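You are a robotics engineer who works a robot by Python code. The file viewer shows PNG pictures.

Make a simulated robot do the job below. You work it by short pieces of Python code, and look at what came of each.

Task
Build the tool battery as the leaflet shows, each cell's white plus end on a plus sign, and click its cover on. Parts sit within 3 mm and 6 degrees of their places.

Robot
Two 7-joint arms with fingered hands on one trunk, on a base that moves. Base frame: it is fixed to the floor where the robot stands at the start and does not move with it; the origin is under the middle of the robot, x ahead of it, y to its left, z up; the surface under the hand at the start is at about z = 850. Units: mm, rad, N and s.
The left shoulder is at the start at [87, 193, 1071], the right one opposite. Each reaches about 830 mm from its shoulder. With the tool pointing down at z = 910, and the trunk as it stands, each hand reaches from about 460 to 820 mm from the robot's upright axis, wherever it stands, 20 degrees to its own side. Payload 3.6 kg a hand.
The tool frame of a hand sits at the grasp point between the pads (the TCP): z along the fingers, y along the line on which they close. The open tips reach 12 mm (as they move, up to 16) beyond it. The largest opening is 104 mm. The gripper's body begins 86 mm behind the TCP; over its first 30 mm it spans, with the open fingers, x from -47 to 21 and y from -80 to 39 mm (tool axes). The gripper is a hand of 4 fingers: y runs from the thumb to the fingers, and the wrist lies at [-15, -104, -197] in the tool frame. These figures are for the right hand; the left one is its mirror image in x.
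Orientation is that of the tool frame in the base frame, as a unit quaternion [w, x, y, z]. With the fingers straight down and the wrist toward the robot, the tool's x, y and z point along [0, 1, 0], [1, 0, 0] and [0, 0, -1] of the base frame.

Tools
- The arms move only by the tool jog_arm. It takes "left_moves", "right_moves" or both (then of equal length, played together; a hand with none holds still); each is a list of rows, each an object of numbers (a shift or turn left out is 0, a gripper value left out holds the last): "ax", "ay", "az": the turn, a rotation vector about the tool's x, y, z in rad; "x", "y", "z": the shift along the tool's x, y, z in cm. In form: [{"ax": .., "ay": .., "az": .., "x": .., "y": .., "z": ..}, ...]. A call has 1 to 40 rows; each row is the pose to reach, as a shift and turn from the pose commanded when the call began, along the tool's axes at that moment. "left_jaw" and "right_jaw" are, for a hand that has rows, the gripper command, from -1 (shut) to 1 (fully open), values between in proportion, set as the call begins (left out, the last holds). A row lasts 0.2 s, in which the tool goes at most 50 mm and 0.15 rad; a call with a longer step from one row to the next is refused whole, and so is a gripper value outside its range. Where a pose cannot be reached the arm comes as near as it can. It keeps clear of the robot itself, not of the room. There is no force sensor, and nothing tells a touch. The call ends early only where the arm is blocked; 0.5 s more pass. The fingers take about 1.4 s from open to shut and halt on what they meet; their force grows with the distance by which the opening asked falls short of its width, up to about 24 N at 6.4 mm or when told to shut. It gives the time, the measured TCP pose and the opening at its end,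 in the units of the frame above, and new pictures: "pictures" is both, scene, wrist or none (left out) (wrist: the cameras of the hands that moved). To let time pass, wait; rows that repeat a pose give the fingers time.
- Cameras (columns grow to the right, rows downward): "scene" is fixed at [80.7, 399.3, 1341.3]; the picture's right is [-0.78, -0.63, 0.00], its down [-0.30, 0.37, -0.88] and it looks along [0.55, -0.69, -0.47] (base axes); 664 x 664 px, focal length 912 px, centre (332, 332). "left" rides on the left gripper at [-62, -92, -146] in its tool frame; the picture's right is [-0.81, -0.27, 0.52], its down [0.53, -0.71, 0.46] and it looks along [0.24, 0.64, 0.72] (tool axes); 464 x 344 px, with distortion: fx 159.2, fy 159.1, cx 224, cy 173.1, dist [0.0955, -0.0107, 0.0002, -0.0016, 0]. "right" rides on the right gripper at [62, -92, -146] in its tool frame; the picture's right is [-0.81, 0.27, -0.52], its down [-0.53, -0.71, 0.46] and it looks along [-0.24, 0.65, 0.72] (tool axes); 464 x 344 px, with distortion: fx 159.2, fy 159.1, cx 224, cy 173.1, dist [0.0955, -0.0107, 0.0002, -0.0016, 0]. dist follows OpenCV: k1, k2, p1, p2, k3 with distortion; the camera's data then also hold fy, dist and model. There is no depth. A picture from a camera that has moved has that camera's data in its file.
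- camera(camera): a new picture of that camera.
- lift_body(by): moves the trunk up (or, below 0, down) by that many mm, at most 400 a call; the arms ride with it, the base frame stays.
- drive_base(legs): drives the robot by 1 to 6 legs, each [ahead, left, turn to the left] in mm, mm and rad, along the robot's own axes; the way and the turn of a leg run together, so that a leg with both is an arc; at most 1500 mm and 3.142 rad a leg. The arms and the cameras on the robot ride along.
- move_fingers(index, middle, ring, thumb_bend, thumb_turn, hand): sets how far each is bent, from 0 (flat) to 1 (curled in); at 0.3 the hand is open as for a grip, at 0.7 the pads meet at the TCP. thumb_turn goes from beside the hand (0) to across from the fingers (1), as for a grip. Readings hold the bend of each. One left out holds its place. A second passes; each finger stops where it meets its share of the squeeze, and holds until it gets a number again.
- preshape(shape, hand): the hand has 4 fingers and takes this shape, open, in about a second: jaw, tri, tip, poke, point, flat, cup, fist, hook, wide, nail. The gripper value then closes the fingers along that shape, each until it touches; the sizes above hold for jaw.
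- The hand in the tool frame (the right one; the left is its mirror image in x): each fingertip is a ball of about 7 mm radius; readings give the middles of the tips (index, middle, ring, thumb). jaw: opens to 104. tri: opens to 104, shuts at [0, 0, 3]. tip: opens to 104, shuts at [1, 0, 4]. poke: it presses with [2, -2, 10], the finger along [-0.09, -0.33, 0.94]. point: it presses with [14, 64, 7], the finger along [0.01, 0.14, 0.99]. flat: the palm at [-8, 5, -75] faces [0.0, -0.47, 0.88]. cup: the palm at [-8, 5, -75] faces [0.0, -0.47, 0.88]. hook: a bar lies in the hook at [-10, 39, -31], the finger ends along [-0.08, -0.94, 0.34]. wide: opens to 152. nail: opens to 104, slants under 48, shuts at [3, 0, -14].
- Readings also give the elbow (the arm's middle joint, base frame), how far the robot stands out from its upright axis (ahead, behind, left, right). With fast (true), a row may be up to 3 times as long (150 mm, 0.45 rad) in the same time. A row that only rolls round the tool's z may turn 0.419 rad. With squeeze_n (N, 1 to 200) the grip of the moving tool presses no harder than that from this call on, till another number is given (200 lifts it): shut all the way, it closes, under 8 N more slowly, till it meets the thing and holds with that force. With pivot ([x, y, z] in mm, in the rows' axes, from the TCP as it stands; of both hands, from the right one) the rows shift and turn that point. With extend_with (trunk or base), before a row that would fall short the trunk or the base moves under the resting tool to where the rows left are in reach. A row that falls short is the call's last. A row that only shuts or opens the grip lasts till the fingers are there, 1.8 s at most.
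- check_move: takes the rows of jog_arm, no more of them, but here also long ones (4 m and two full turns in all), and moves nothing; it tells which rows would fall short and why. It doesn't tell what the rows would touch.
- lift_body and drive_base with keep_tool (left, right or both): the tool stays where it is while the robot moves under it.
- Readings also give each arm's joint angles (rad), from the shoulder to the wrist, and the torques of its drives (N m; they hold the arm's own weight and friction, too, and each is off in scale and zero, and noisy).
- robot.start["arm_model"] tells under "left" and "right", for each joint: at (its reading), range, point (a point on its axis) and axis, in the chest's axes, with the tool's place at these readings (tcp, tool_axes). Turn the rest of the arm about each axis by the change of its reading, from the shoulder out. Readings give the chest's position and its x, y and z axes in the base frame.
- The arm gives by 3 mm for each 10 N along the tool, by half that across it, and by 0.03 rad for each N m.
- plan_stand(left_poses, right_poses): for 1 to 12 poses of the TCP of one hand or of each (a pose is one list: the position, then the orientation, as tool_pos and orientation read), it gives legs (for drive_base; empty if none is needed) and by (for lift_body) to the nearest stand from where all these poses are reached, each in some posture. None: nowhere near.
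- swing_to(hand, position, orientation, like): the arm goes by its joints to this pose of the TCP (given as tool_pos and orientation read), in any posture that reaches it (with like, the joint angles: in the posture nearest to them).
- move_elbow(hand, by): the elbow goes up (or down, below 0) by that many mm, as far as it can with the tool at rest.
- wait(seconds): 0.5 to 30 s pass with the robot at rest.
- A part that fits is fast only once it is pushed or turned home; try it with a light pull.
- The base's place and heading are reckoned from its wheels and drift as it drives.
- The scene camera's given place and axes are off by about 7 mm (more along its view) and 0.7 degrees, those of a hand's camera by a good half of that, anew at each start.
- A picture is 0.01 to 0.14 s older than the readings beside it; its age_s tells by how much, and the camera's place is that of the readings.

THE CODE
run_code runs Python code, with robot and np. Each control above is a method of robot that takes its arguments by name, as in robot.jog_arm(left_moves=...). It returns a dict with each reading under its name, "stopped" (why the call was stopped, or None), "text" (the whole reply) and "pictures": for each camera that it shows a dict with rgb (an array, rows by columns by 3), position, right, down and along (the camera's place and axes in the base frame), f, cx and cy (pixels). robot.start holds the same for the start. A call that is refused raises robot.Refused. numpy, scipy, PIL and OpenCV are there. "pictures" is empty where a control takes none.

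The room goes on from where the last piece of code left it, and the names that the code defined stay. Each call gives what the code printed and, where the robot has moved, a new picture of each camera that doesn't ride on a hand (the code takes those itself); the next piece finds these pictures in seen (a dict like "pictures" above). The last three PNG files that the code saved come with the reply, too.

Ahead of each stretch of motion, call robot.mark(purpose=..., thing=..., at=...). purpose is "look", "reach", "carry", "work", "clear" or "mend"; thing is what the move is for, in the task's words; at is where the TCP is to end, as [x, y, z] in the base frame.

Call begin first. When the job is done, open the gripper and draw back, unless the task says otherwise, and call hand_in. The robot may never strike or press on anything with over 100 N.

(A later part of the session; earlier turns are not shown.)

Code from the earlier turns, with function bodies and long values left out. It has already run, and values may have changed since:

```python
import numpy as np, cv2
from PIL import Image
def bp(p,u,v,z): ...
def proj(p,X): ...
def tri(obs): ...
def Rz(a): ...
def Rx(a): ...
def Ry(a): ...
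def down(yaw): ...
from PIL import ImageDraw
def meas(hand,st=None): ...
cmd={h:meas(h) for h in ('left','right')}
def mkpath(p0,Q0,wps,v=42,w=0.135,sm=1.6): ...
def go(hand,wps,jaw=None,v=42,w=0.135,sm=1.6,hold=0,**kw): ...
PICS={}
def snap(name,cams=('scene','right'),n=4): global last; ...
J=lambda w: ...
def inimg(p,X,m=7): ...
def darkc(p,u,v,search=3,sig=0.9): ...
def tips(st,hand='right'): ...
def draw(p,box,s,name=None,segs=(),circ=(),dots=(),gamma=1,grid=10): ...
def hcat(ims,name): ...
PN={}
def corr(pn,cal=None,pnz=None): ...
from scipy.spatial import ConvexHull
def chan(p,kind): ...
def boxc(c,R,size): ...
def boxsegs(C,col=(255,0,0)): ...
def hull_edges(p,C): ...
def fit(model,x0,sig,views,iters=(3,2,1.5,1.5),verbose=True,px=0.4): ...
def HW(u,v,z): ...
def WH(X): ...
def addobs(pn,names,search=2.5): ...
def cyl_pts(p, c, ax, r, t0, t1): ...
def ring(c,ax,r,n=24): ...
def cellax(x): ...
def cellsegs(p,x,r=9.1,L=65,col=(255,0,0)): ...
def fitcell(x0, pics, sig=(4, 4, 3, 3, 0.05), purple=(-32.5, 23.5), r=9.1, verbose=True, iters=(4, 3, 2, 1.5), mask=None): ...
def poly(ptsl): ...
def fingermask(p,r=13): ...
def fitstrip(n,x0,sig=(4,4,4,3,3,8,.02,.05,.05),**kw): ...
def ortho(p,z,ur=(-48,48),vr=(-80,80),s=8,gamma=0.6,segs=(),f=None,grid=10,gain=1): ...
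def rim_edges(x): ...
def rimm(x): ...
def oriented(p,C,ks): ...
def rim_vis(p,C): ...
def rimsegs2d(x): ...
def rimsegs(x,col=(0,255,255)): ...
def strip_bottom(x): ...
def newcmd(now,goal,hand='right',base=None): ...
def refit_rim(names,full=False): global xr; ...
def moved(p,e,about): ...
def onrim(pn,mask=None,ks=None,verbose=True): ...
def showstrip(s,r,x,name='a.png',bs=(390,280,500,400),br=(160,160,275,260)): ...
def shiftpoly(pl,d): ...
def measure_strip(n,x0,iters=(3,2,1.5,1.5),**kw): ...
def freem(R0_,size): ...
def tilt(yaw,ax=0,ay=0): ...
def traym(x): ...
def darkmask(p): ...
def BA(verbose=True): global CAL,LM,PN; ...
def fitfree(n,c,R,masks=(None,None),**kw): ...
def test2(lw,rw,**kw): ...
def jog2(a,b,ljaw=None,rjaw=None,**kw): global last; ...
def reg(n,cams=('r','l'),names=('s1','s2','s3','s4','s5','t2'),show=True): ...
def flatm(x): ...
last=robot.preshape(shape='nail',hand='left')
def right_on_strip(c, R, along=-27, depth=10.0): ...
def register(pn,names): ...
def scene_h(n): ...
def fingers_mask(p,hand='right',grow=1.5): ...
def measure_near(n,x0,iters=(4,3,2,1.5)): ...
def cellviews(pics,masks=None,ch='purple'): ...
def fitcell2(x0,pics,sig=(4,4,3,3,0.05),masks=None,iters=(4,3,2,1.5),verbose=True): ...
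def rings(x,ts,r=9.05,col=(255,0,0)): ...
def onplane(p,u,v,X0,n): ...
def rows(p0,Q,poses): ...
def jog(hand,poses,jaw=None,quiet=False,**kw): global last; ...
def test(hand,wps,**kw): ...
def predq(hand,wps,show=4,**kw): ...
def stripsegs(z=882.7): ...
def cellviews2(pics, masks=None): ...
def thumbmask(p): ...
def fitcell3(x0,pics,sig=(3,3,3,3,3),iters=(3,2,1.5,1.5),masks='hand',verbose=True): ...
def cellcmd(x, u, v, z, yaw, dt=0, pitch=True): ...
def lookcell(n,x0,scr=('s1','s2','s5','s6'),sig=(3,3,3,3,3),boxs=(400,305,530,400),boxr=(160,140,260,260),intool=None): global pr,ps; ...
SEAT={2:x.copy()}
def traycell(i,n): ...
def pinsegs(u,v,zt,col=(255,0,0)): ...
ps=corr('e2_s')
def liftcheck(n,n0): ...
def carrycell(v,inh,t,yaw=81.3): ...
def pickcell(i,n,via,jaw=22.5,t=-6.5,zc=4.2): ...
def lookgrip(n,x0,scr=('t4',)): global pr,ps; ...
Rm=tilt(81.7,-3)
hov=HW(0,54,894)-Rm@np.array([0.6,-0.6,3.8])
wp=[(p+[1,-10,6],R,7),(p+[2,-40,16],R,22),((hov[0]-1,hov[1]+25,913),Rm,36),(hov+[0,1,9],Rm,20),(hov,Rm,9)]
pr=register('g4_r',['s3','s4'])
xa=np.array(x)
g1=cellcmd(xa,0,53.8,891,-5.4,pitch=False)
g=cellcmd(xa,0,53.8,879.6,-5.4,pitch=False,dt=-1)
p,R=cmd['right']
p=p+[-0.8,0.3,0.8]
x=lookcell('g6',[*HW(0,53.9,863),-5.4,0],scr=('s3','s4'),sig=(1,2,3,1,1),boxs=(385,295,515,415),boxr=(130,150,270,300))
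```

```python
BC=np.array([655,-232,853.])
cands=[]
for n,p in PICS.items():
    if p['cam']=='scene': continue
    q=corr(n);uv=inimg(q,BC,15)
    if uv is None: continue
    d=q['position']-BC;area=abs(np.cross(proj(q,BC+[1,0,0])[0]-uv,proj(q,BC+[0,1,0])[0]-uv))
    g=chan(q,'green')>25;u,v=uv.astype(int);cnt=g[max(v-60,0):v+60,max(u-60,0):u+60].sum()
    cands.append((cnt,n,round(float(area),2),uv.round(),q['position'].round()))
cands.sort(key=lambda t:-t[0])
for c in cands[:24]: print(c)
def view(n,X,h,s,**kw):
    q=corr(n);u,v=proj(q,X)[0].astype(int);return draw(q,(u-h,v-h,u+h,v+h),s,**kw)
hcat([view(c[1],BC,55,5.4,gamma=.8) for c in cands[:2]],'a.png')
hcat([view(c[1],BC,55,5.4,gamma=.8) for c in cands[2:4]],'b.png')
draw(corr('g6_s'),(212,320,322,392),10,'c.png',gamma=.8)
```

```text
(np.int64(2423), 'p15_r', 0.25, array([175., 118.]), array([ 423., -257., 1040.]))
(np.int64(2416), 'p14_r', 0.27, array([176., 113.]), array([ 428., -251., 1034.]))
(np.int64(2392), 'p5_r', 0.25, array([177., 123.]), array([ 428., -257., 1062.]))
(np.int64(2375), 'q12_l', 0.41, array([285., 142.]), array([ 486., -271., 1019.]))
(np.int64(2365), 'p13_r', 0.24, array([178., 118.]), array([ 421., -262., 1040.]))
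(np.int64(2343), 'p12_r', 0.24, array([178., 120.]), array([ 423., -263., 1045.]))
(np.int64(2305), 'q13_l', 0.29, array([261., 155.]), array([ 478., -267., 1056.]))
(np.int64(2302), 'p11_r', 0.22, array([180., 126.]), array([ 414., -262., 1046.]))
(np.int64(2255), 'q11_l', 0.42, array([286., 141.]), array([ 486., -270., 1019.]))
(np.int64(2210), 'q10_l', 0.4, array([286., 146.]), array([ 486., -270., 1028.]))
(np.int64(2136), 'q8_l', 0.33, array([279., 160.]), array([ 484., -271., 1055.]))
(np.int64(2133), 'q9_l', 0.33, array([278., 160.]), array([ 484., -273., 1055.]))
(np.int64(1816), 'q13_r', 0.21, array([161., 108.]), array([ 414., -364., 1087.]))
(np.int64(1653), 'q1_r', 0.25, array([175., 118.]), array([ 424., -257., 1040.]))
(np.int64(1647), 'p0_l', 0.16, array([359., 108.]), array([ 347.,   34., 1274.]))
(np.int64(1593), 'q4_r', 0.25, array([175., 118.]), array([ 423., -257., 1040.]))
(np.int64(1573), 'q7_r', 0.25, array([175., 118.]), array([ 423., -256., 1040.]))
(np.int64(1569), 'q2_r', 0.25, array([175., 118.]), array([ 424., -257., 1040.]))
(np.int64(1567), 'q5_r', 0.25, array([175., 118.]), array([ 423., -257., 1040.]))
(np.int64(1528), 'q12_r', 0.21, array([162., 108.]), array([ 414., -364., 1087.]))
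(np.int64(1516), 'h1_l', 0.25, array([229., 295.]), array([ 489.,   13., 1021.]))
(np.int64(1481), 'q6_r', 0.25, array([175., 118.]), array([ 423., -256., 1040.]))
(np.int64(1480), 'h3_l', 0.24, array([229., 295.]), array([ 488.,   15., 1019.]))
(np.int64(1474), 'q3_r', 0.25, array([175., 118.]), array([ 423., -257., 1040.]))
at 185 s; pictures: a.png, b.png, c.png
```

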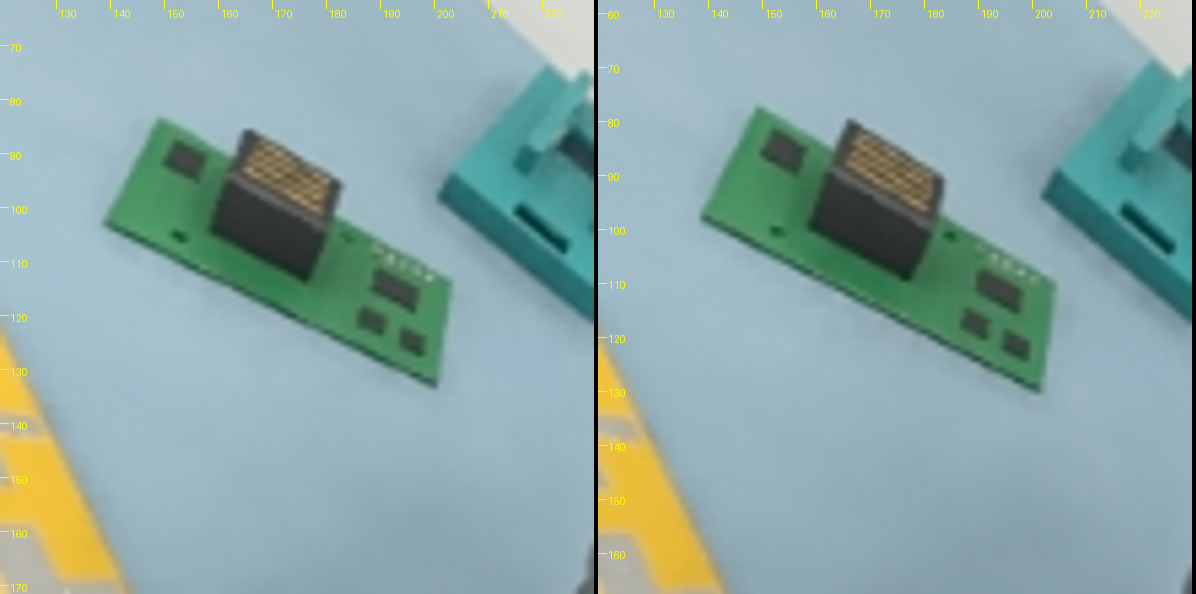

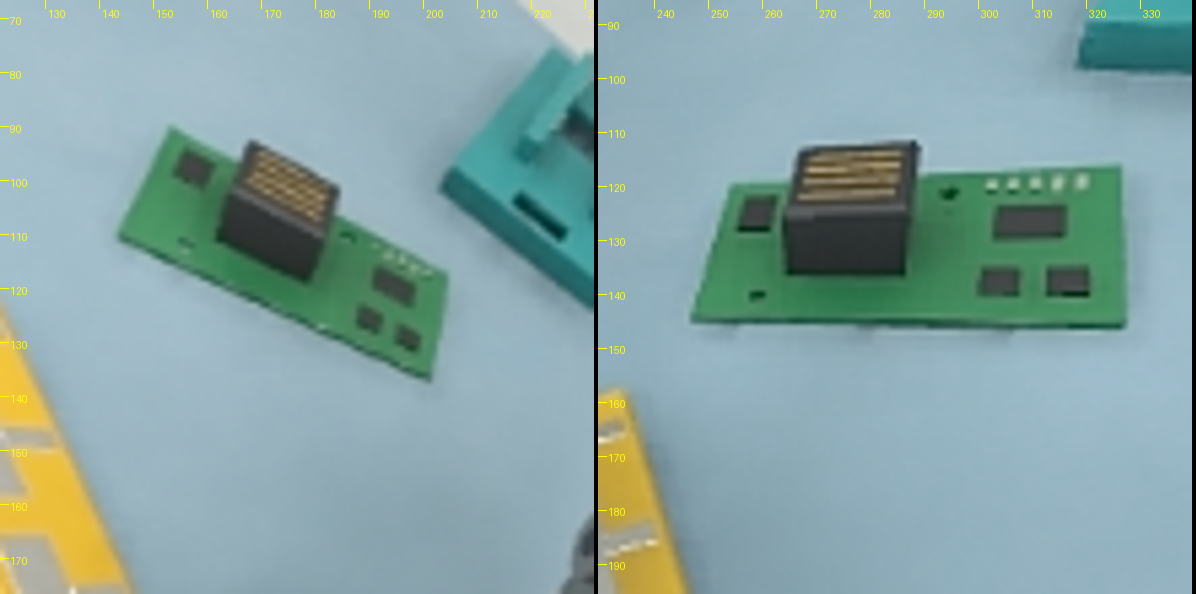

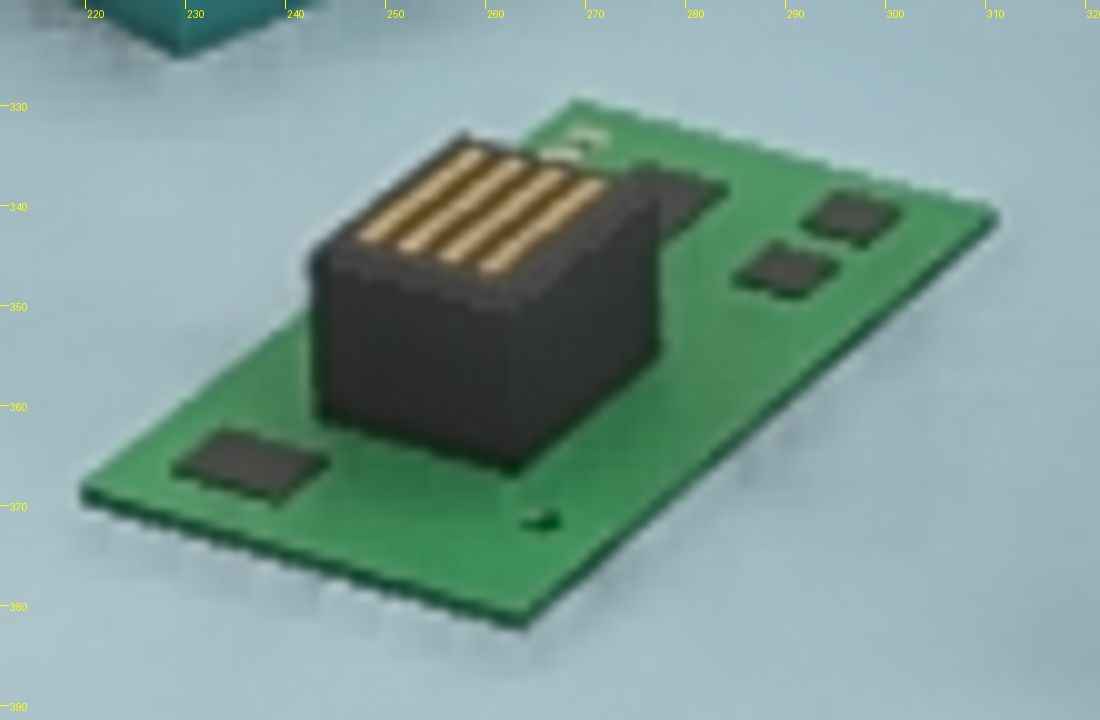

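```python
print([n for n in PN])
S=corr('g6_s');A=corr('p15_r');B=corr('q12_l');C=corr('p5_r')
for nm,o in [('near-left',[(S,263.8,381.0),(A,138.9,102.3),(B,247,144.5),(C,143.7,109.8)]),('far-left',[(S,219.5,368.2),(A,149.5,83.3),(B,254.2,119.5),(C,153.3,89.7)]),
             ('far-right',[(S,268.8,329.3),(A,203.3,113.3),(B,326.4,116),(C,204.5,116.8)]),('near-right',[(S,311.5,340.5),(A,200.7,132.3),(B,327.5,145.4),(C,201.5,136.2)]),
             ('hole1',[(S,265.5,371.3),(A,152.7,105.2),(B,259,140),(C,156,111.4)]),('hole2',[(A,184.3,105.3),(B,294.6,121.3),(C,186.2,110)]),
             ('blk NL top',[(S,262.8,350),(A,161.5,93.7),(B,264,124.3),(C,164.2,101.2)]),('blk FL top',[(S,242.3,344.5),(A,165.5,85.3),(B,267,112.8),(C,168.2,92.5)]),('blk FR top',[(S,258,332.6),(A,183,95),(B,288.7,111.5),(C,184.5,101.3)]),('blk NL foot',[(S,262.8,367),(A,158.7,104.3),(B,264.5,136),(C,161.8,110.7)])]:
    X,r_=tri(o);print(nm,X.round(1),[r.tolist() for r in r_])
```

```text
['h1_l', 'h1_r', 'h5_l', 'h5_r', 'p0_l', 'p0_r', 'p10_r', 'p11_r', 'p12_r', 'p13_r', 'p14_r', 'p15_r', 'p2_r', 'p3_r', 'p4_r', 'p5_r', 'p6_r', 'p7_r', 'p8_r', 'p9_r', 'q10_l', 'q10_r', 'q12_l', 'q12_r', 'q13_l', 'q13_r', 'q14_l', 'q14_r', 'q15_l', 'q15_r', 'q18_l', 'q18_r', 'q1_l', 'q1_r', 'q2_l', 'q2_r', 'q3_l', 'q3_r', 'q4_l', 'q4_r', 'q5_l', 'q5_r', 'q6_l', 'q6_r', 'q7_l', 'q7_r', 'q9_l', 'q9_r', 'h6_r', 'h6_l', 'h7_r', 'h7_l', 'h8_r', 'h8_l', 'h9_r', 'h9_l', 'c0_r', 'c1_r', 'c0_l', 'c2_r', 'c3_r', 'c4_r', 'c5_r', 'c6_r', 'c7_r', 'c8_r', 'c9_r', 'c10_r', 'd1_r', 'd2_r', 'd3_r', 'd4_r', 'd5_r', 'e1_r', 'e2_r', 'e4_r', 'e5_r', 'e6_r', 'e7_r', 'e8_r', 'f2_r', 'f3_r', 'f4_r', 'f5_r', 'g1_r', 'g3_r', 'g4_r', 'g5_r', 'g6_r']
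near-left [ 639.1 -182.3  853.5] [[0.1, 0.1], [0.4, 0.2], [-0.0, -0.3], [-0.4, 0.1]]
far-left [ 693.9 -172.2  854. ] [[-0.1, -0.3], [-0.1, -0.2], [0.1, 0.1], [-0.1, 0.2]]
far-right [ 711.1 -268.9  854.7] [[-0.0, -0.0], [-0.0, -0.1], [-0.3, -0.1], [0.2, 0.3]]
near-right [ 656.3 -279.3  854.6] [[-0.2, -0.4], [-0.0, 0.1], [-0.3, -0.2], [-0.0, 0.4]]
hole1 [ 650.  -196.9  854.4] [[0.1, 0.1], [0.0, -0.3], [0.1, -0.0], [-0.1, 0.2]]
hole2 [ 693.6 -233.5  857. ] [[-0.0, -0.0], [0.0, -0.3], [-0.0, 0.2]]
blk NL top [ 658.  -202.1  875.5] [[-0.2, -0.3], [0.2, -0.0], [-0.2, 0.5], [-0.1, -0.1]]
blk FL top [ 683.4 -197.9  875.1] [[-0.0, -0.1], [0.0, -0.1], [0.2, 0.3], [-0.2, -0.2]]
blk FR top [ 686.7 -225.9  876.6] [[-0.1, -0.2], [-0.1, 0.2], [-0.0, 0.1], [0.0, -0.1]]
blk NL foot [ 659.1 -202.2  854.5] [[-0.2, -0.4], [-0.1, 0.0], [0.3, 0.2], [-0.3, -0.1]]
at 185 s; pictures: none, as the robot has not moved
```

```python
def boardR(x): return Rz(x[3])@Rx(x[4])@Ry(x[5])
def boardm(x,g):
    # x: centre of the top face, yaw, two tilts; g: width, length, thickness, block u, v, su, sv, height
    R=boardR(x);c=np.array(x[:3])
    return np.r_[boxc(c-R[:,2]*g[2]/2,R,[g[0],g[1],g[2]]),boxc(c+R@[g[3],g[4],g[7]/2],R,[g[5],g[6],g[7]])]
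def inpoly(P_,u): return cv2.pointPolygonTest(P_,(float(u[0]),float(u[1])),True)
def hullpx(p,C): U=proj(p,C);return U[ConvexHull(U).vertices].astype(np.float32)
def boardviews(p,x,g,extra=None):
    C=boardm(x,g);Hb=hullpx(p,C[8:])
    m1=lambda u:inpoly(Hb,u)>-2 or (extra is not None and extra(u))
    top=[1,5,7,3]
    def e1(p,C):
        cen=proj(p,C[top].mean(0))[0];out=[]
        H=hull_edges(p,C[:8])
        return H
    return [(p,'gchroma',e1,8,m1),(p,'vdark',lambda p,C:[(i+8,j+8) for i,j in hull_edges(p,C[8:])],12,extra)]
_chan0=chan if not hasattr(chan,'_w') else _chan0
def chan(p,kind):
    a=p['rgb'].astype(float)
    if kind=='gchroma': return (a[...,1]-a[...,2])*1.0-0.35*a.mean(2) if p.get('bg','table')=='table' else a[...,1]-(a[...,0]+a[...,2])/2
    if kind=='vdark': return -a[...,1]
    return _chan0(p,kind)
chan._w=1
xb0=[675.1,-225.7,854.2,10.2,0,0];g0=[55.8,98.6,1.6,0,11.5,25.5,29,21.5]
pics=[corr(n) for n in('g6_s','p15_r','p5_r','q12_l','q13_l','q10_l','h1_l','c0_r')]
V=sum([boardviews(p,xb0,g0) for p in pics],[])
y=fit(lambda y:boardm(y[:6],y[6:]),xb0+g0,[2,2,2,2,.3,.3,2,2,.2,2,2,2,2,2],V,iters=(2.5,1.5,1.2,1.2))
xb,gb=y[:6],y[6:]
C=boardm(xb,gb);sg=boxsegs(C[:8])+boxsegs(C[8:],(0,255,255))
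draw(pics[0],(212,320,322,392),10,'a.png',gamma=.8,segs=sg)
hcat([view('q12_l',xb[:3],48,6,gamma=.8,segs=sg),view('h1_l',xb[:3],48,6,gamma=.8,segs=sg)],'b.png')
Rb=boardR(xb)
for nm,X0 in (('hole1',[650,-196.9,854]),('hole2',[696,-233,854])):
    for n in('g6_s','p15_r','p5_r','p14_r','p13_r','q12_l','q13_l','q10_l','h1_l','c0_r'):
        p=corr(n);uv=proj(p,X0)[0]
        c_=darkc(PICS[n],*uv,search=2,sig=1.0);print(nm,n,(Rb.T@(bp(p,*c_,xb[2]-0.3)-xb[:3])).round(1),end=' | ')
    print()
```

```text
x [675.4, -225.78, 853.88, 10.36, -0.03, -0.41, 55.74, 99.4, 2.19, 0.27, 11.9, 25.39, 29.56, 21.4]
  sd [0.08, 0.04, 0.07, 0.1, 0.08, 0.17, 0.23, 0.1, 0.13, 0.11, 0.08, 0.15, 0.1, 0.12] n/med [(120, 0.09), (70, 0.27), (96, 0.11), (52, 0.09), (92, 0.07), (49, 0.1), (117, 0.09), (61, 0.17), (96, 0.19), (49, 0.17), (115, 0.1), (59, 0.08), (76, 0.17), (60, 0.2), (67, 0.2), (37, 0.08)]
hole1 g6_s [-20.3  32.2  -0.1] | hole1 p15_r [-19.6  33.   -0.1] | hole1 p5_r [-18.1  34.   -0.2] | hole1 p14_r [-21.   32.8  -0.1] | hole1 p13_r [-19.3  33.   -0.1] | hole1 q12_l [-19.2  33.2  -0.1] | hole1 q13_l [-18.9  33.6  -0.1] | hole1 q10_l [-19.4  33.4  -0.1] | hole1 h1_l [-20.   33.1  -0.1] | hole1 c0_r [-17.5  33.   -0.2] | 
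hole2 g6_s [16.5 -9.2 -0.4] | hole2 p15_r [ 20.6 -10.9  -0.5] | hole2 p5_r [ 22.1 -11.3  -0.5] | hole2 p14_r [ 19.4 -11.3  -0.4] | hole2 p13_r [ 21.5 -11.5  -0.5] | hole2 q12_l [ 20.  -11.1  -0.4] | hole2 q13_l [ 20.9 -11.   -0.5] | hole2 q10_l [ 20.4 -10.7  -0.5] | hole2 h1_l [ 19.1 -10.8  -0.4] | hole2 c0_r [19.1 -7.  -0.4] |
at 185 s; pictures: a.png, b.png
```

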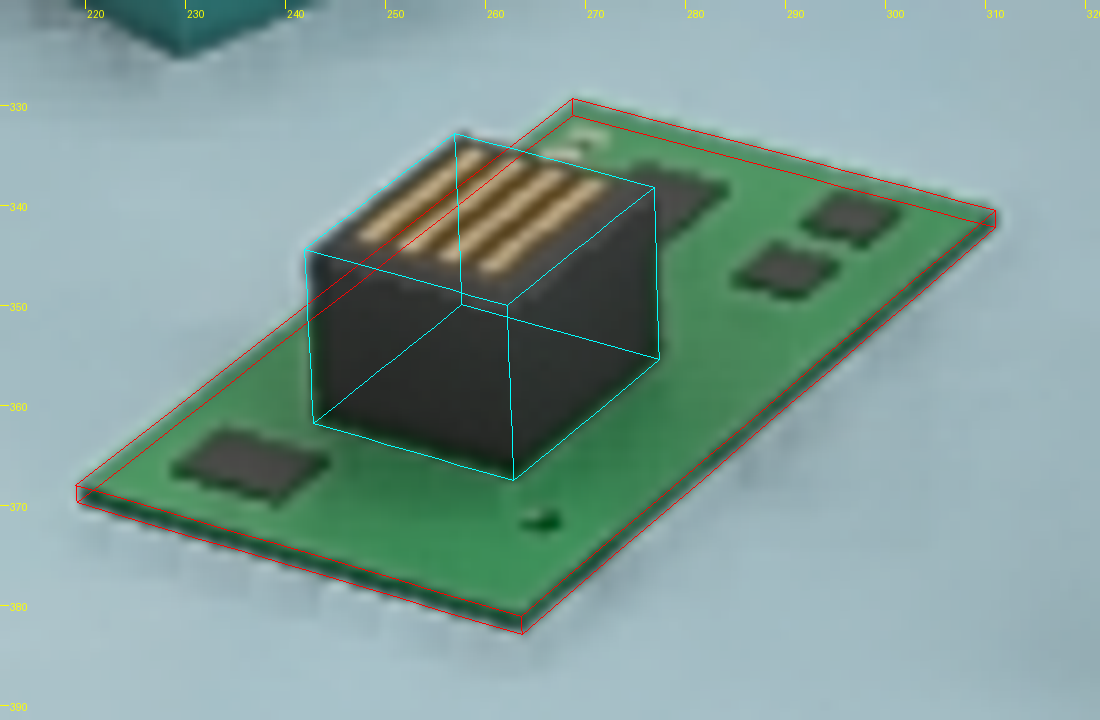

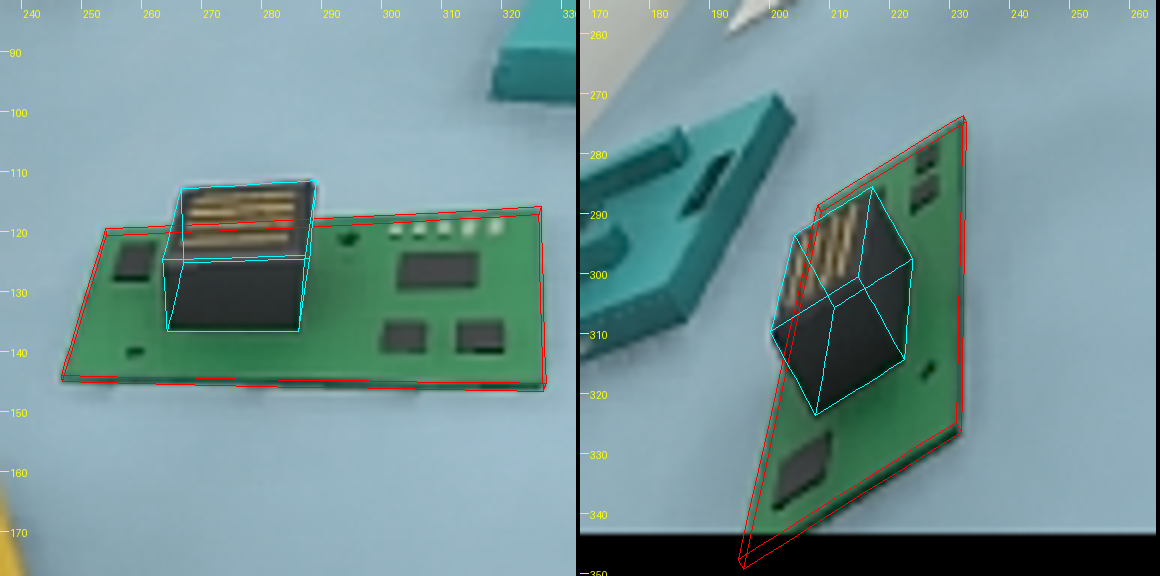

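```python
PIN=[[-20,43.2,881],[20,-0.8,881]]
def pinsheet(k,names,fn,h=8,s=15):
    ims=[]
    for n in names:
        q=scene_h(n[:-2]) if n.endswith('_s') else corr(n)
        u,v=proj(q,HW(*PIN[k][:2],876))[0].round().astype(int)
        im=draw(q,(u-h,v-h,u+h,v+h),s,gamma=0.6,grid=4,dots=[HW(*PIN[k]),HW(*PIN[k][:2],872),HW(*PIN[k][:2],864)]);ImageDraw.Draw(im).text((100,220),n,fill=(255,255,0));ims.append(im)
    W=Image.new('RGB',(5*(2*h*s+3),((len(ims)+4)//5)*(2*h*s+3)))
    for i,im in enumerate(ims): W.paste(im,((i%5)*(2*h*s+3),(i//5)*(2*h*s+3)))
    W.save(fn)
pinsheet(0,['e6_r','e7_r','e8_r','f3_r','f4_r','f5_r','g4_r','g5_r','g6_r','g6_s','d5_r','d4_r','d3_r','q1_l','q8_r'],'a.png')
pinsheet(1,['c6_r','c7_r','c8_r','c9_r','c10_r','d3_r','d4_r','d5_r','g4_r','g5_r','g6_r','e8_s','f5_r','f4_r','p3_r'],'b.png')
```

```text
at 185 s; pictures: a.png, b.png
```

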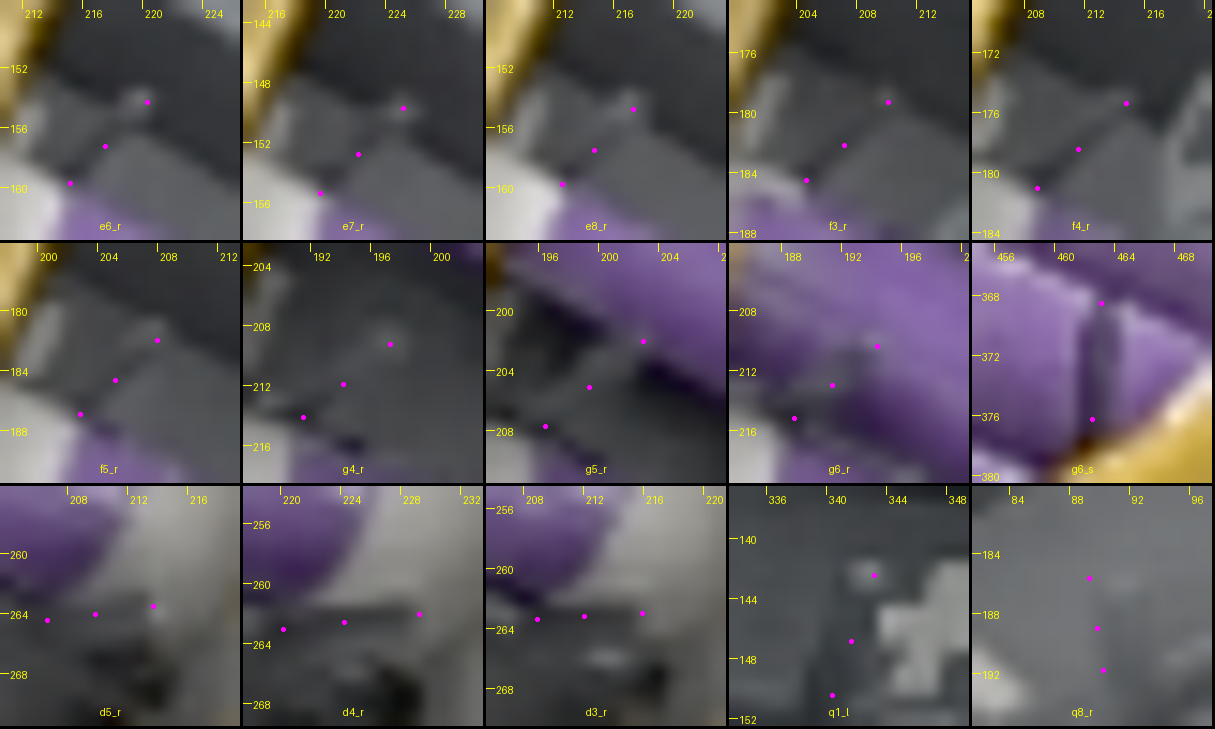

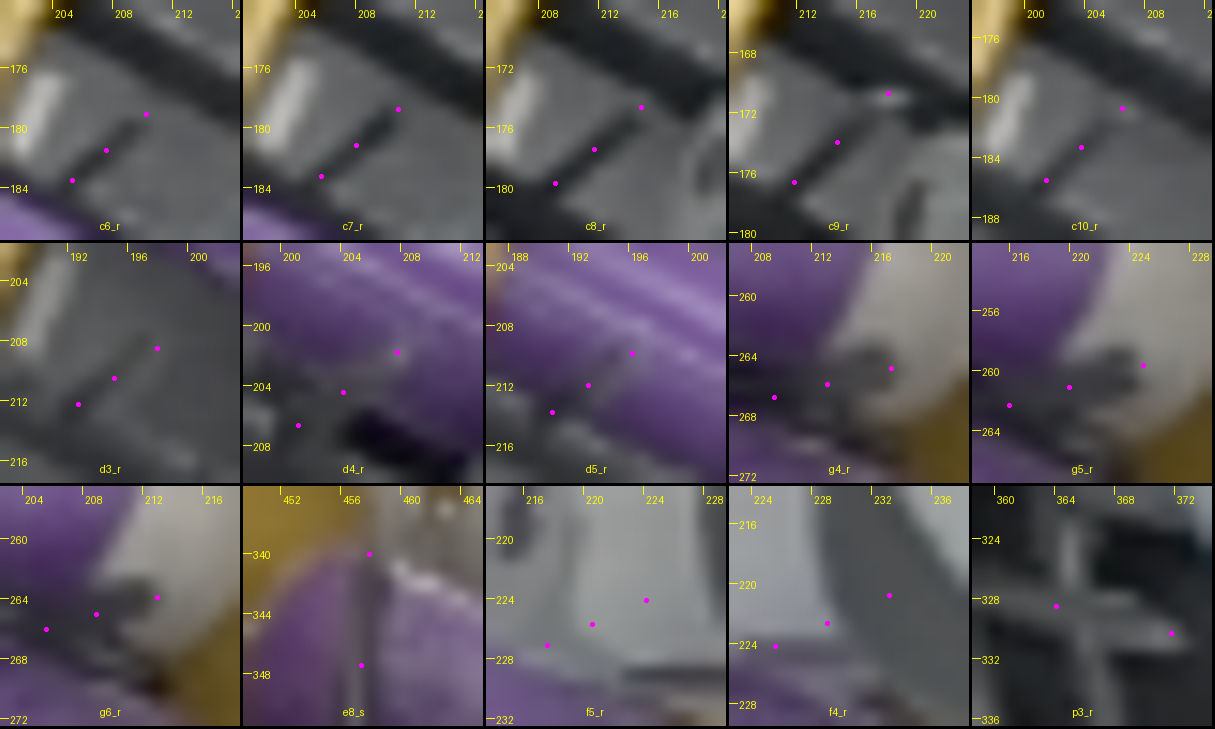

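```python
Rb=Rz(xb[3]);blk=np.array(xb[:3])+Rb@[0.2,11.9,0]
Rp=down(xb[3]-1.5);pg=np.r_[blk[:2],868.5]-Rp@[0.2,-0.5,0]
wps=[((510,-275,920),tilt(72,-2)),(pg+[-25,-8,45],down(20)),(pg+[0,0,22],Rp,25),(pg,Rp,10)]
test('right',wps);predq('right',wps,show=100)
robot.mark(purpose='reach',thing='board',at=pg.tolist())
go('right',wps,jaw=J(36),sm=1.4)
snap('k1',('scene','right'))
ps,pr=corr('k1_s'),corr('k1_r');T=tips(last);C=boardm(xb,gb);sg=boxsegs(C[:8])+boxsegs(C[8:],(0,255,255))
draw(ps,(205,290,325,395),8,'a.png',segs=sg,circ=[(T[0],6.2),(T[1],6.2),(T[3],7.6)])
draw(pr,(160,150,290,270),8,'b.png',segs=sg,circ=[(T[0],6.2),(T[1],6.2),(T[3],7.6)])
```

```text
14 rows: every row is in reach
0 [ 2.18  1.25 -1.51  1.63  2.2  -1.28 -1.08] 0.0 [ 211. -479. 1080.]
13 [ 2.25  0.78 -1.75  1.43  1.29 -0.91  0.62] 0.0 [ 325. -392. 1093.]
t=188.1 stop=None pos=[ 675.3 -213.6  867.7] err=[ 1.3  0.6 -0.8] roterr=[-0.16 -0.01  0.31] yaw=9.2 w=36.1
  q [2.292, 0.777, -1.813, 1.433, 1.314, -0.883, 0.634] tq [16.94, 0.68, 6.77, 0.74, -0.5, 0.4, 0.05] elb [324.6, -391.3, 1100.7] chest [67.7, 0.2, 1087.8]
  tips [[8.2, 25.1, 3.1], [-7.5, 24.4, 4.0], [-25.4, -6.9, -55.9], [-0.6, -25.5, 3.2]] [0.56, 0.57, 0.95, 0.56, 1.0]
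at 188 s; pictures: scene, a.png, b.png
```

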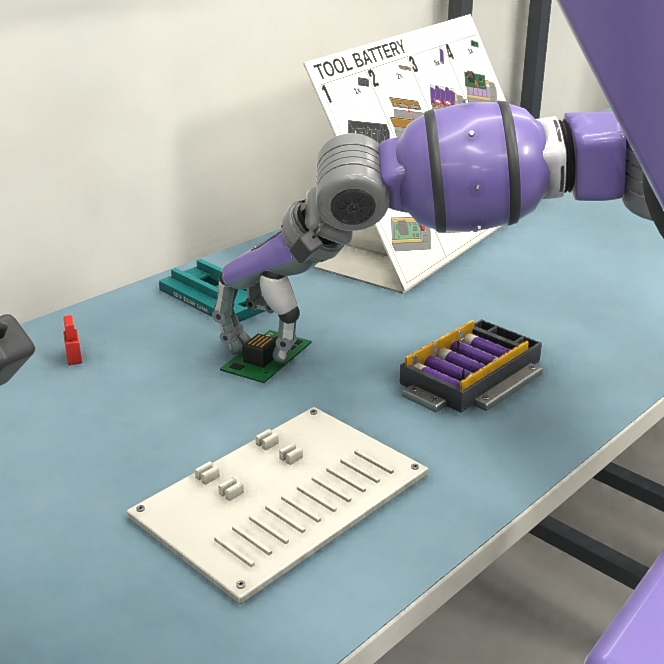

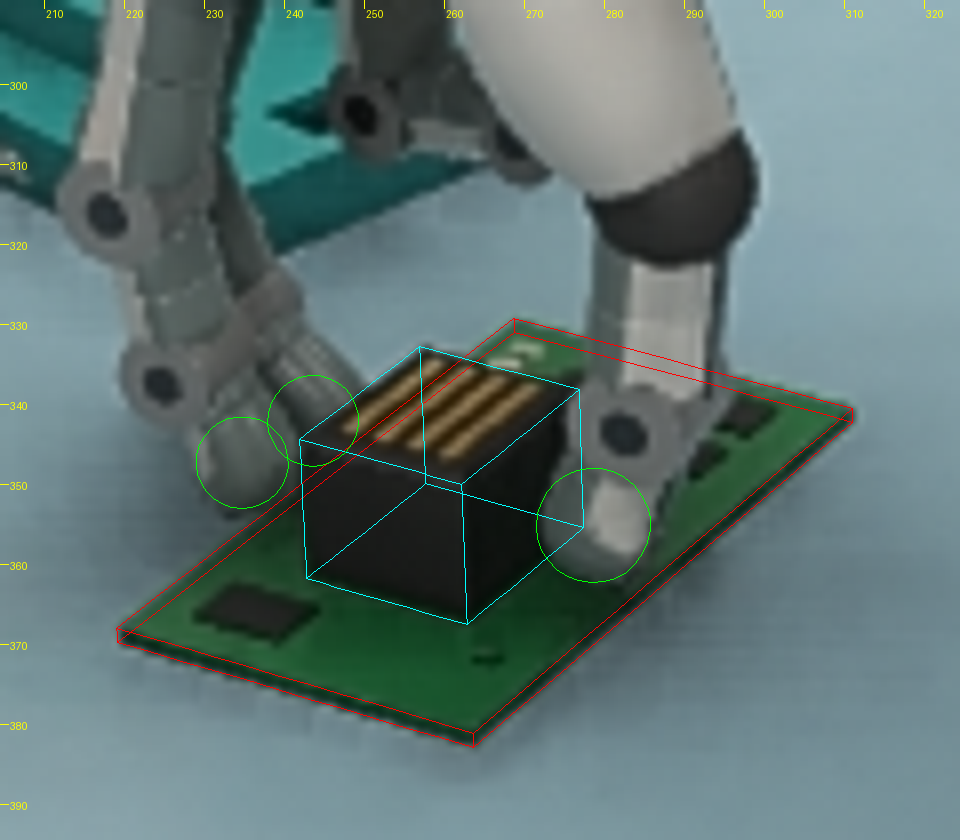

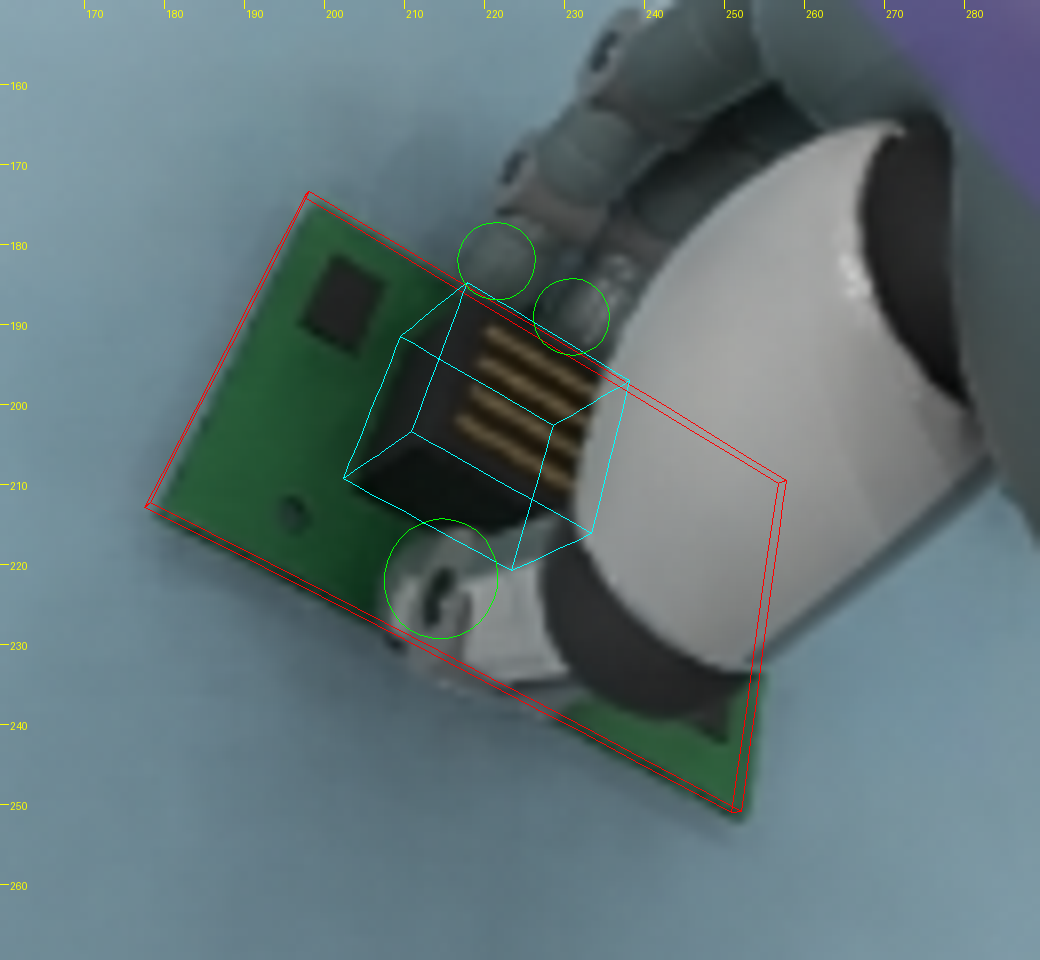

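```python
p,R=cmd['right'];p=p+[-1.0,0,0]
jog('right',[(p,R)]*4,jaw=-1,squeeze_n=10)
snap('k2',('scene','right'))
print(last['right_grip_width'])
hcat([draw(PICS[k+'_r'],(170,160,265,260),6,gamma=.7) for k in ('k1','k2')],'a.png')
```

```text
t=189.4 stop=None pos=[ 674.  -215.2  869.4] err=[ 1.  -1.   0.9] roterr=[-0.16 -0.01  0.31] yaw=9.2 w=23.7
  q [2.295, 0.78, -1.812, 1.438, 1.312, -0.885, 0.634] tq [16.84, -0.12, 7.2, 1.02, -0.46, 0.46, 0.07] elb [323.6, -388.4, 1099.9] chest [67.7, 0.2, 1087.8]
  tips [[7.7, 17.2, 4.4], [-8.5, 16.9, 3.9], [-25.4, -6.7, -58.1], [0.4, -18.9, 2.8]] [0.62, 0.63, 0.96, 0.6, 1.0]
23.7
at 189 s; pictures: scene, a.png
```

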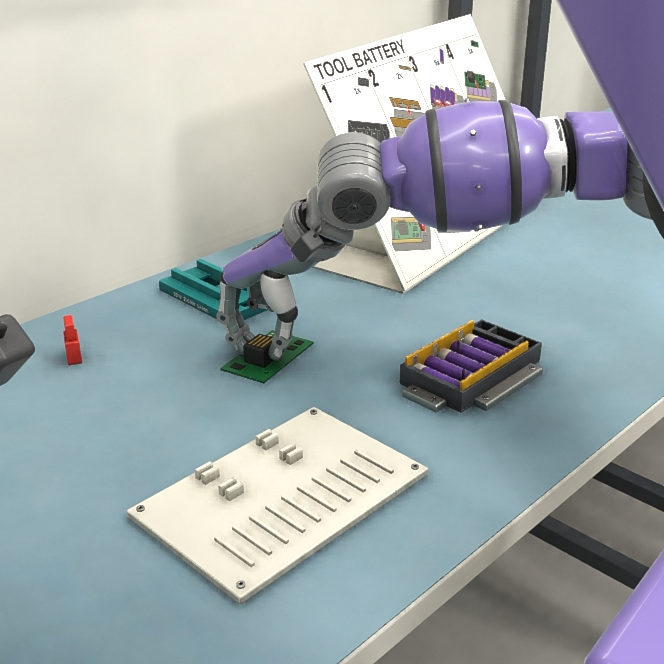

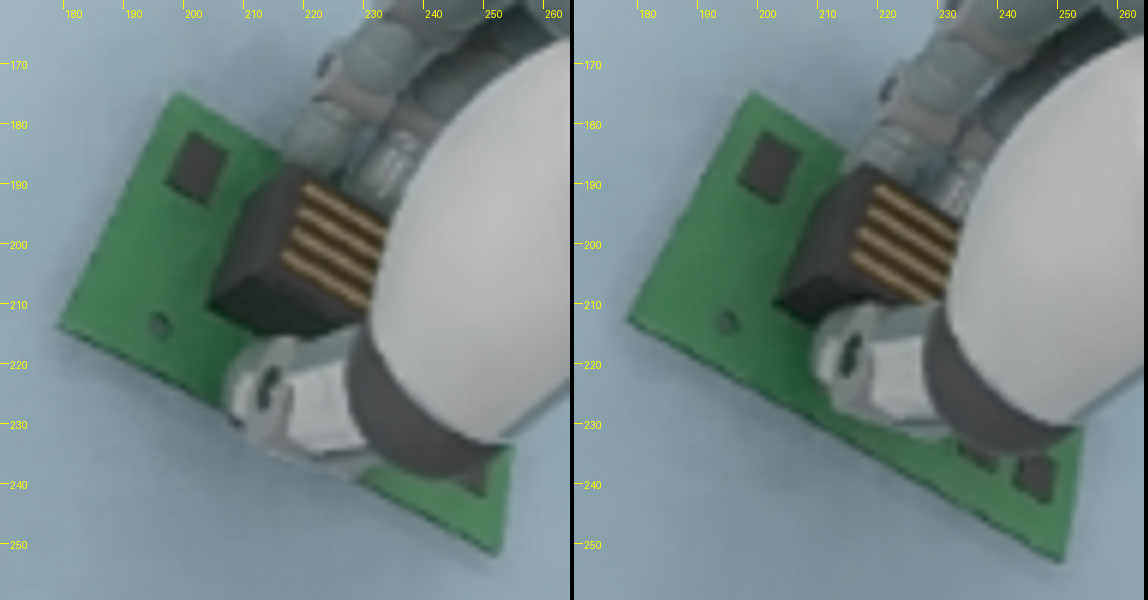

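```python
p,R=cmd['right']
robot.mark(purpose='carry',thing='board',at=HW(0,22,890).tolist())
go('right',[(p+[-3,-2,28],R,11)],sm=1.0)
snap('k3',('scene','right'))
def handmask(p,gap=18.5):
    T=tips(p['st']);pp,R=meas('right',p['st']);bl=[];d=gap-14.5
    for t in np.linspace(0,1,6):
        bl+=[(T[3]+t*(pp+R@[0,-27-d,-16.5]-T[3]),9.5),(T[0]+t*(pp+R@[9,19+d,-9]-T[0]),7.5),(T[1]+t*(pp+R@[-9,27+d,-7]-T[1]),7.5),
             (pp+R@[0,-27-d-9*t,-16.5-25*t],11),(pp+R@[9,19+d+8*t,-9-24*t],9),(pp+R@[-10,27+d+9*t,-7-20*t],9),(pp+R@[0,-38-4*t,-45-40*t],15+5*t),(pp+R@[-8,-20+50*t,-100],32)]
    cs=[(proj(p,X)[0],(r+0.8)*p['f']/((X-p['position'])@p['along'])) for X,r in bl]
    return lambda u: any(np.hypot(*(u-c))<rr for c,rr in cs)
def fitboard(x0,pics,sig=(3,3,3,3,2,2),iters=(3,2,1.3,1.2),verbose=True):
    V=sum([boardviews(p,x0,gb,handmask(p)) for p in pics],[])
    return fit(lambda x:boardm(x,gb),x0,sig,V,iters=iters,verbose=verbose)
def intool(x,st=None):
    pp,R=meas('right',st);return R.T@(np.array(x[:3])-pp),R.T@boardR(x)
p2s,p2r=corr('k2_s'),corr('k2_r')
x2=fitboard([*xb[:3],9,0,0],[p2s,p2r],sig=(3,3,.3,3,.2,.2))
ps,pr=corr('k3_s'),corr('k3_r');pp,R=meas('right');c,Q=intool(x2,p2s['st'])
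x3=fitboard([*(pp+R@c),x2[3],0,0],[ps,pr]);print(c.round(1),intool(x3)[0].round(1))
def bsegs(x): C=boardm(x,gb);return boxsegs(C[:8])+boxsegs(C[8:],(0,255,255))
draw(ps,(205,270,325,375),8,'a.png',segs=bsegs(x3))
hcat([draw(PICS['k2_r'],(170,160,265,260),6,gamma=.7),draw(pr,(170,160,265,260),6,gamma=.7,segs=bsegs(x3))],'b.png')
```

```text
t=190.7 stop=None pos=[ 669.8 -215.7  896.6] err=[-0.2  0.5  0.1] roterr=[-0.16 -0.01  0.31] yaw=9.2 w=23.4
  q [2.367, 0.792, -1.822, 1.459, 1.361, -0.925, 0.618] tq [16.63, -0.5, 7.13, 0.15, -0.36, 0.31, 0.01] elb [323.3, -391.7, 1117.2] chest [70.0, 1.6, 1086.3]
  tips [[7.8, 16.9, 3.3], [-8.5, 16.9, 3.9], [-25.8, -4.5, -66.2], [1.3, -19.8, 3.1]] [0.63, 0.62, 1.0, 0.61, 1.0]
x [673.99, -226.17, 853.97, 8.54, -0.02, 0.03]
  sd [0.08, 0.08, 0.08, 0.1, 0.09, 0.12] n/med [(103, 0.07), (34, 0.18), (99, 0.09), (19, 0.16)]
x [670.44, -226.69, 881.07, 8.54, 1.65, 0.9]
  sd [0.09, 0.08, 0.09, 0.12, 0.11, 0.18] n/med [(95, 0.34), (35, 0.39), (96, 0.13), (19, 0.35)]
[-10.8  -1.8  15.5] [-10.9  -1.1  15.6]
at 191 s; pictures: scene, a.png, b.png
```

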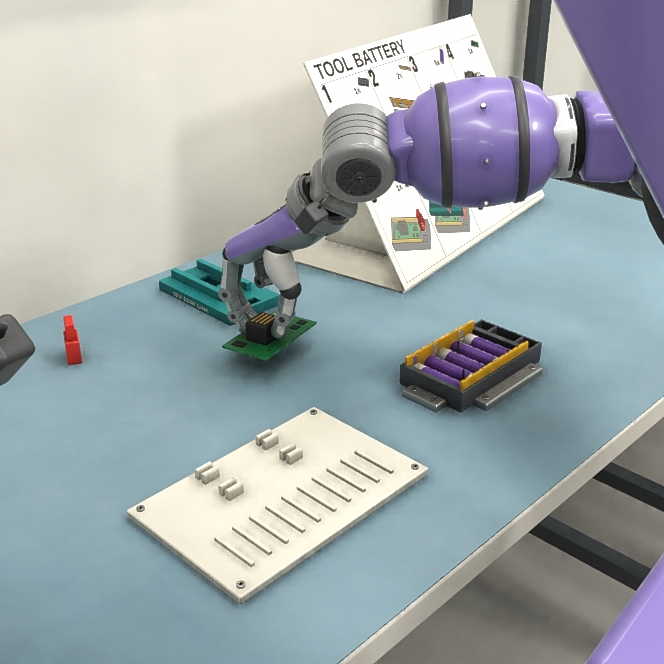

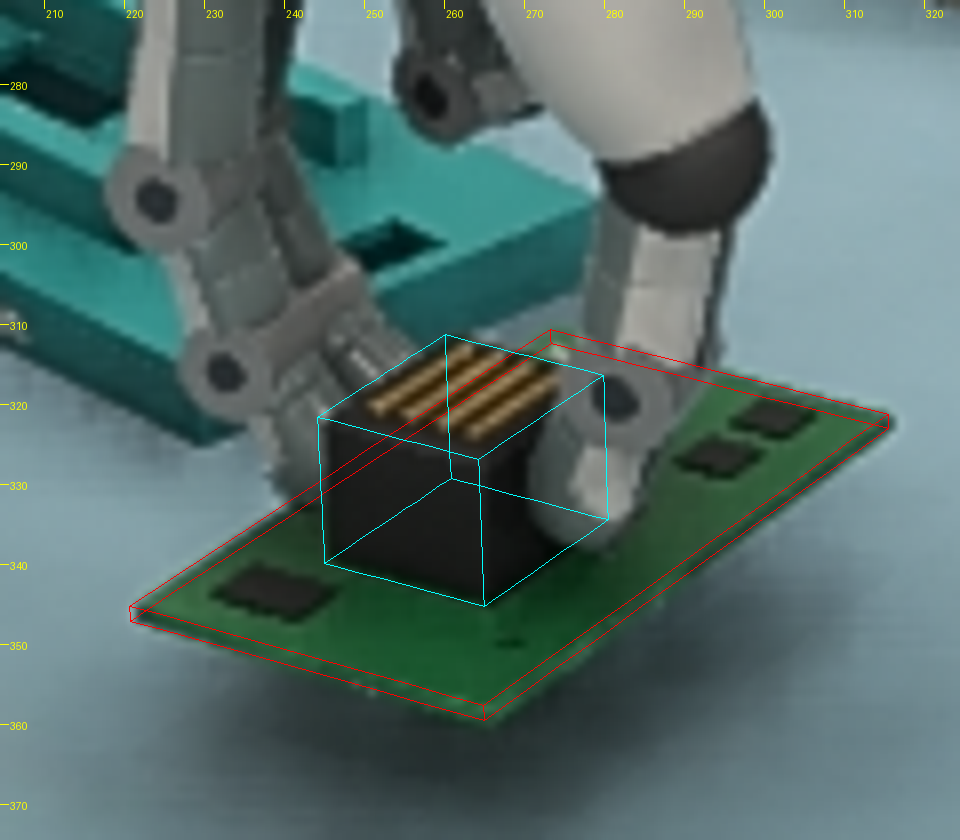

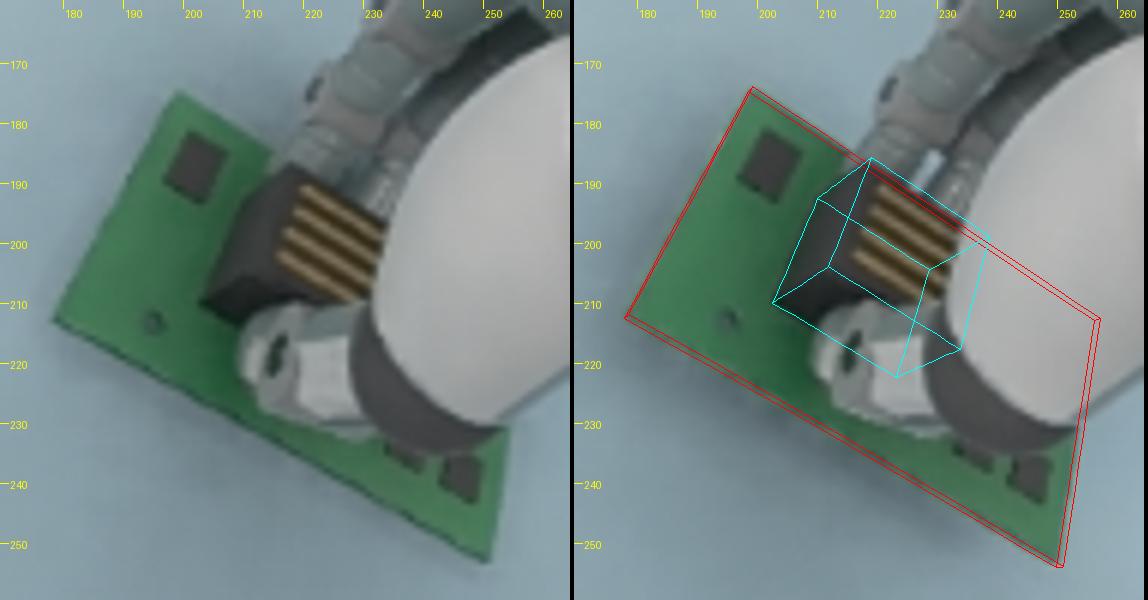

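```python
def boardcmd(x,u,v,z,yaw=-5.4,tx=0,ty=0):
    return newcmd((np.array(x[:3]),boardR(x)),(HW(u,v,z),boardR([0,0,0,yaw,tx,ty])))
xa=np.array(x3);xa[4]=1.4;xa[5]=0.6
g=boardcmd(xa,0,10.2,886.2);p,R=cmd['right']
wp=[(p+[-22,-10,16],R,22),(g[0]+[18,9,13],g[1],36),(g[0]+[0,0,8],g[1],18),(*g,7)]
test('right',wp)
robot.mark(purpose='carry',thing='board',at=(g[0]-[0,0,12]).tolist())
go('right',wp,sm=1.6)
snap('k4',('scene','right'))
pr=register('k4_r',['s1','s2','s3','s4']);ps=scene_h('k4')
draw(ps,(390,290,550,420),7,'a.png',gamma=.8)
draw(pr,(150,150,280,290),7,'b.png',gamma=.7)
```

```text
10 rows: every row is in reach
t=193.1 stop=None pos=[ 487.6 -314.4  900.8] err=[ 0.9  0.4 -0.6] roterr=[-0.28 -0.02  0.3 ] yaw=-4.8 w=21.4
  q [2.557, 1.428, -1.902, 2.218, 1.107, -1.194, 0.958] tq [8.86, -3.42, 6.83, 0.7, -0.57, 0.15, 0.02] elb [153.9, -497.9, 1092.1] chest [69.8, -0.2, 1085.1]
  tips [[7.9, 16.9, 3.3], [-8.0, 16.4, 5.2], [-24.5, -3.7, -66.6], [-0.9, -19.6, 2.9]] [0.62, 0.62, 1.0, 0.61, 1.0]
k4_r [ 0.3 -0.2 -0.2] res [0.0, 0.1, 0.0, 0.1, -0.1, -0.1, 0.0, -0.1]
at 193 s; pictures: scene, a.png, b.png
```

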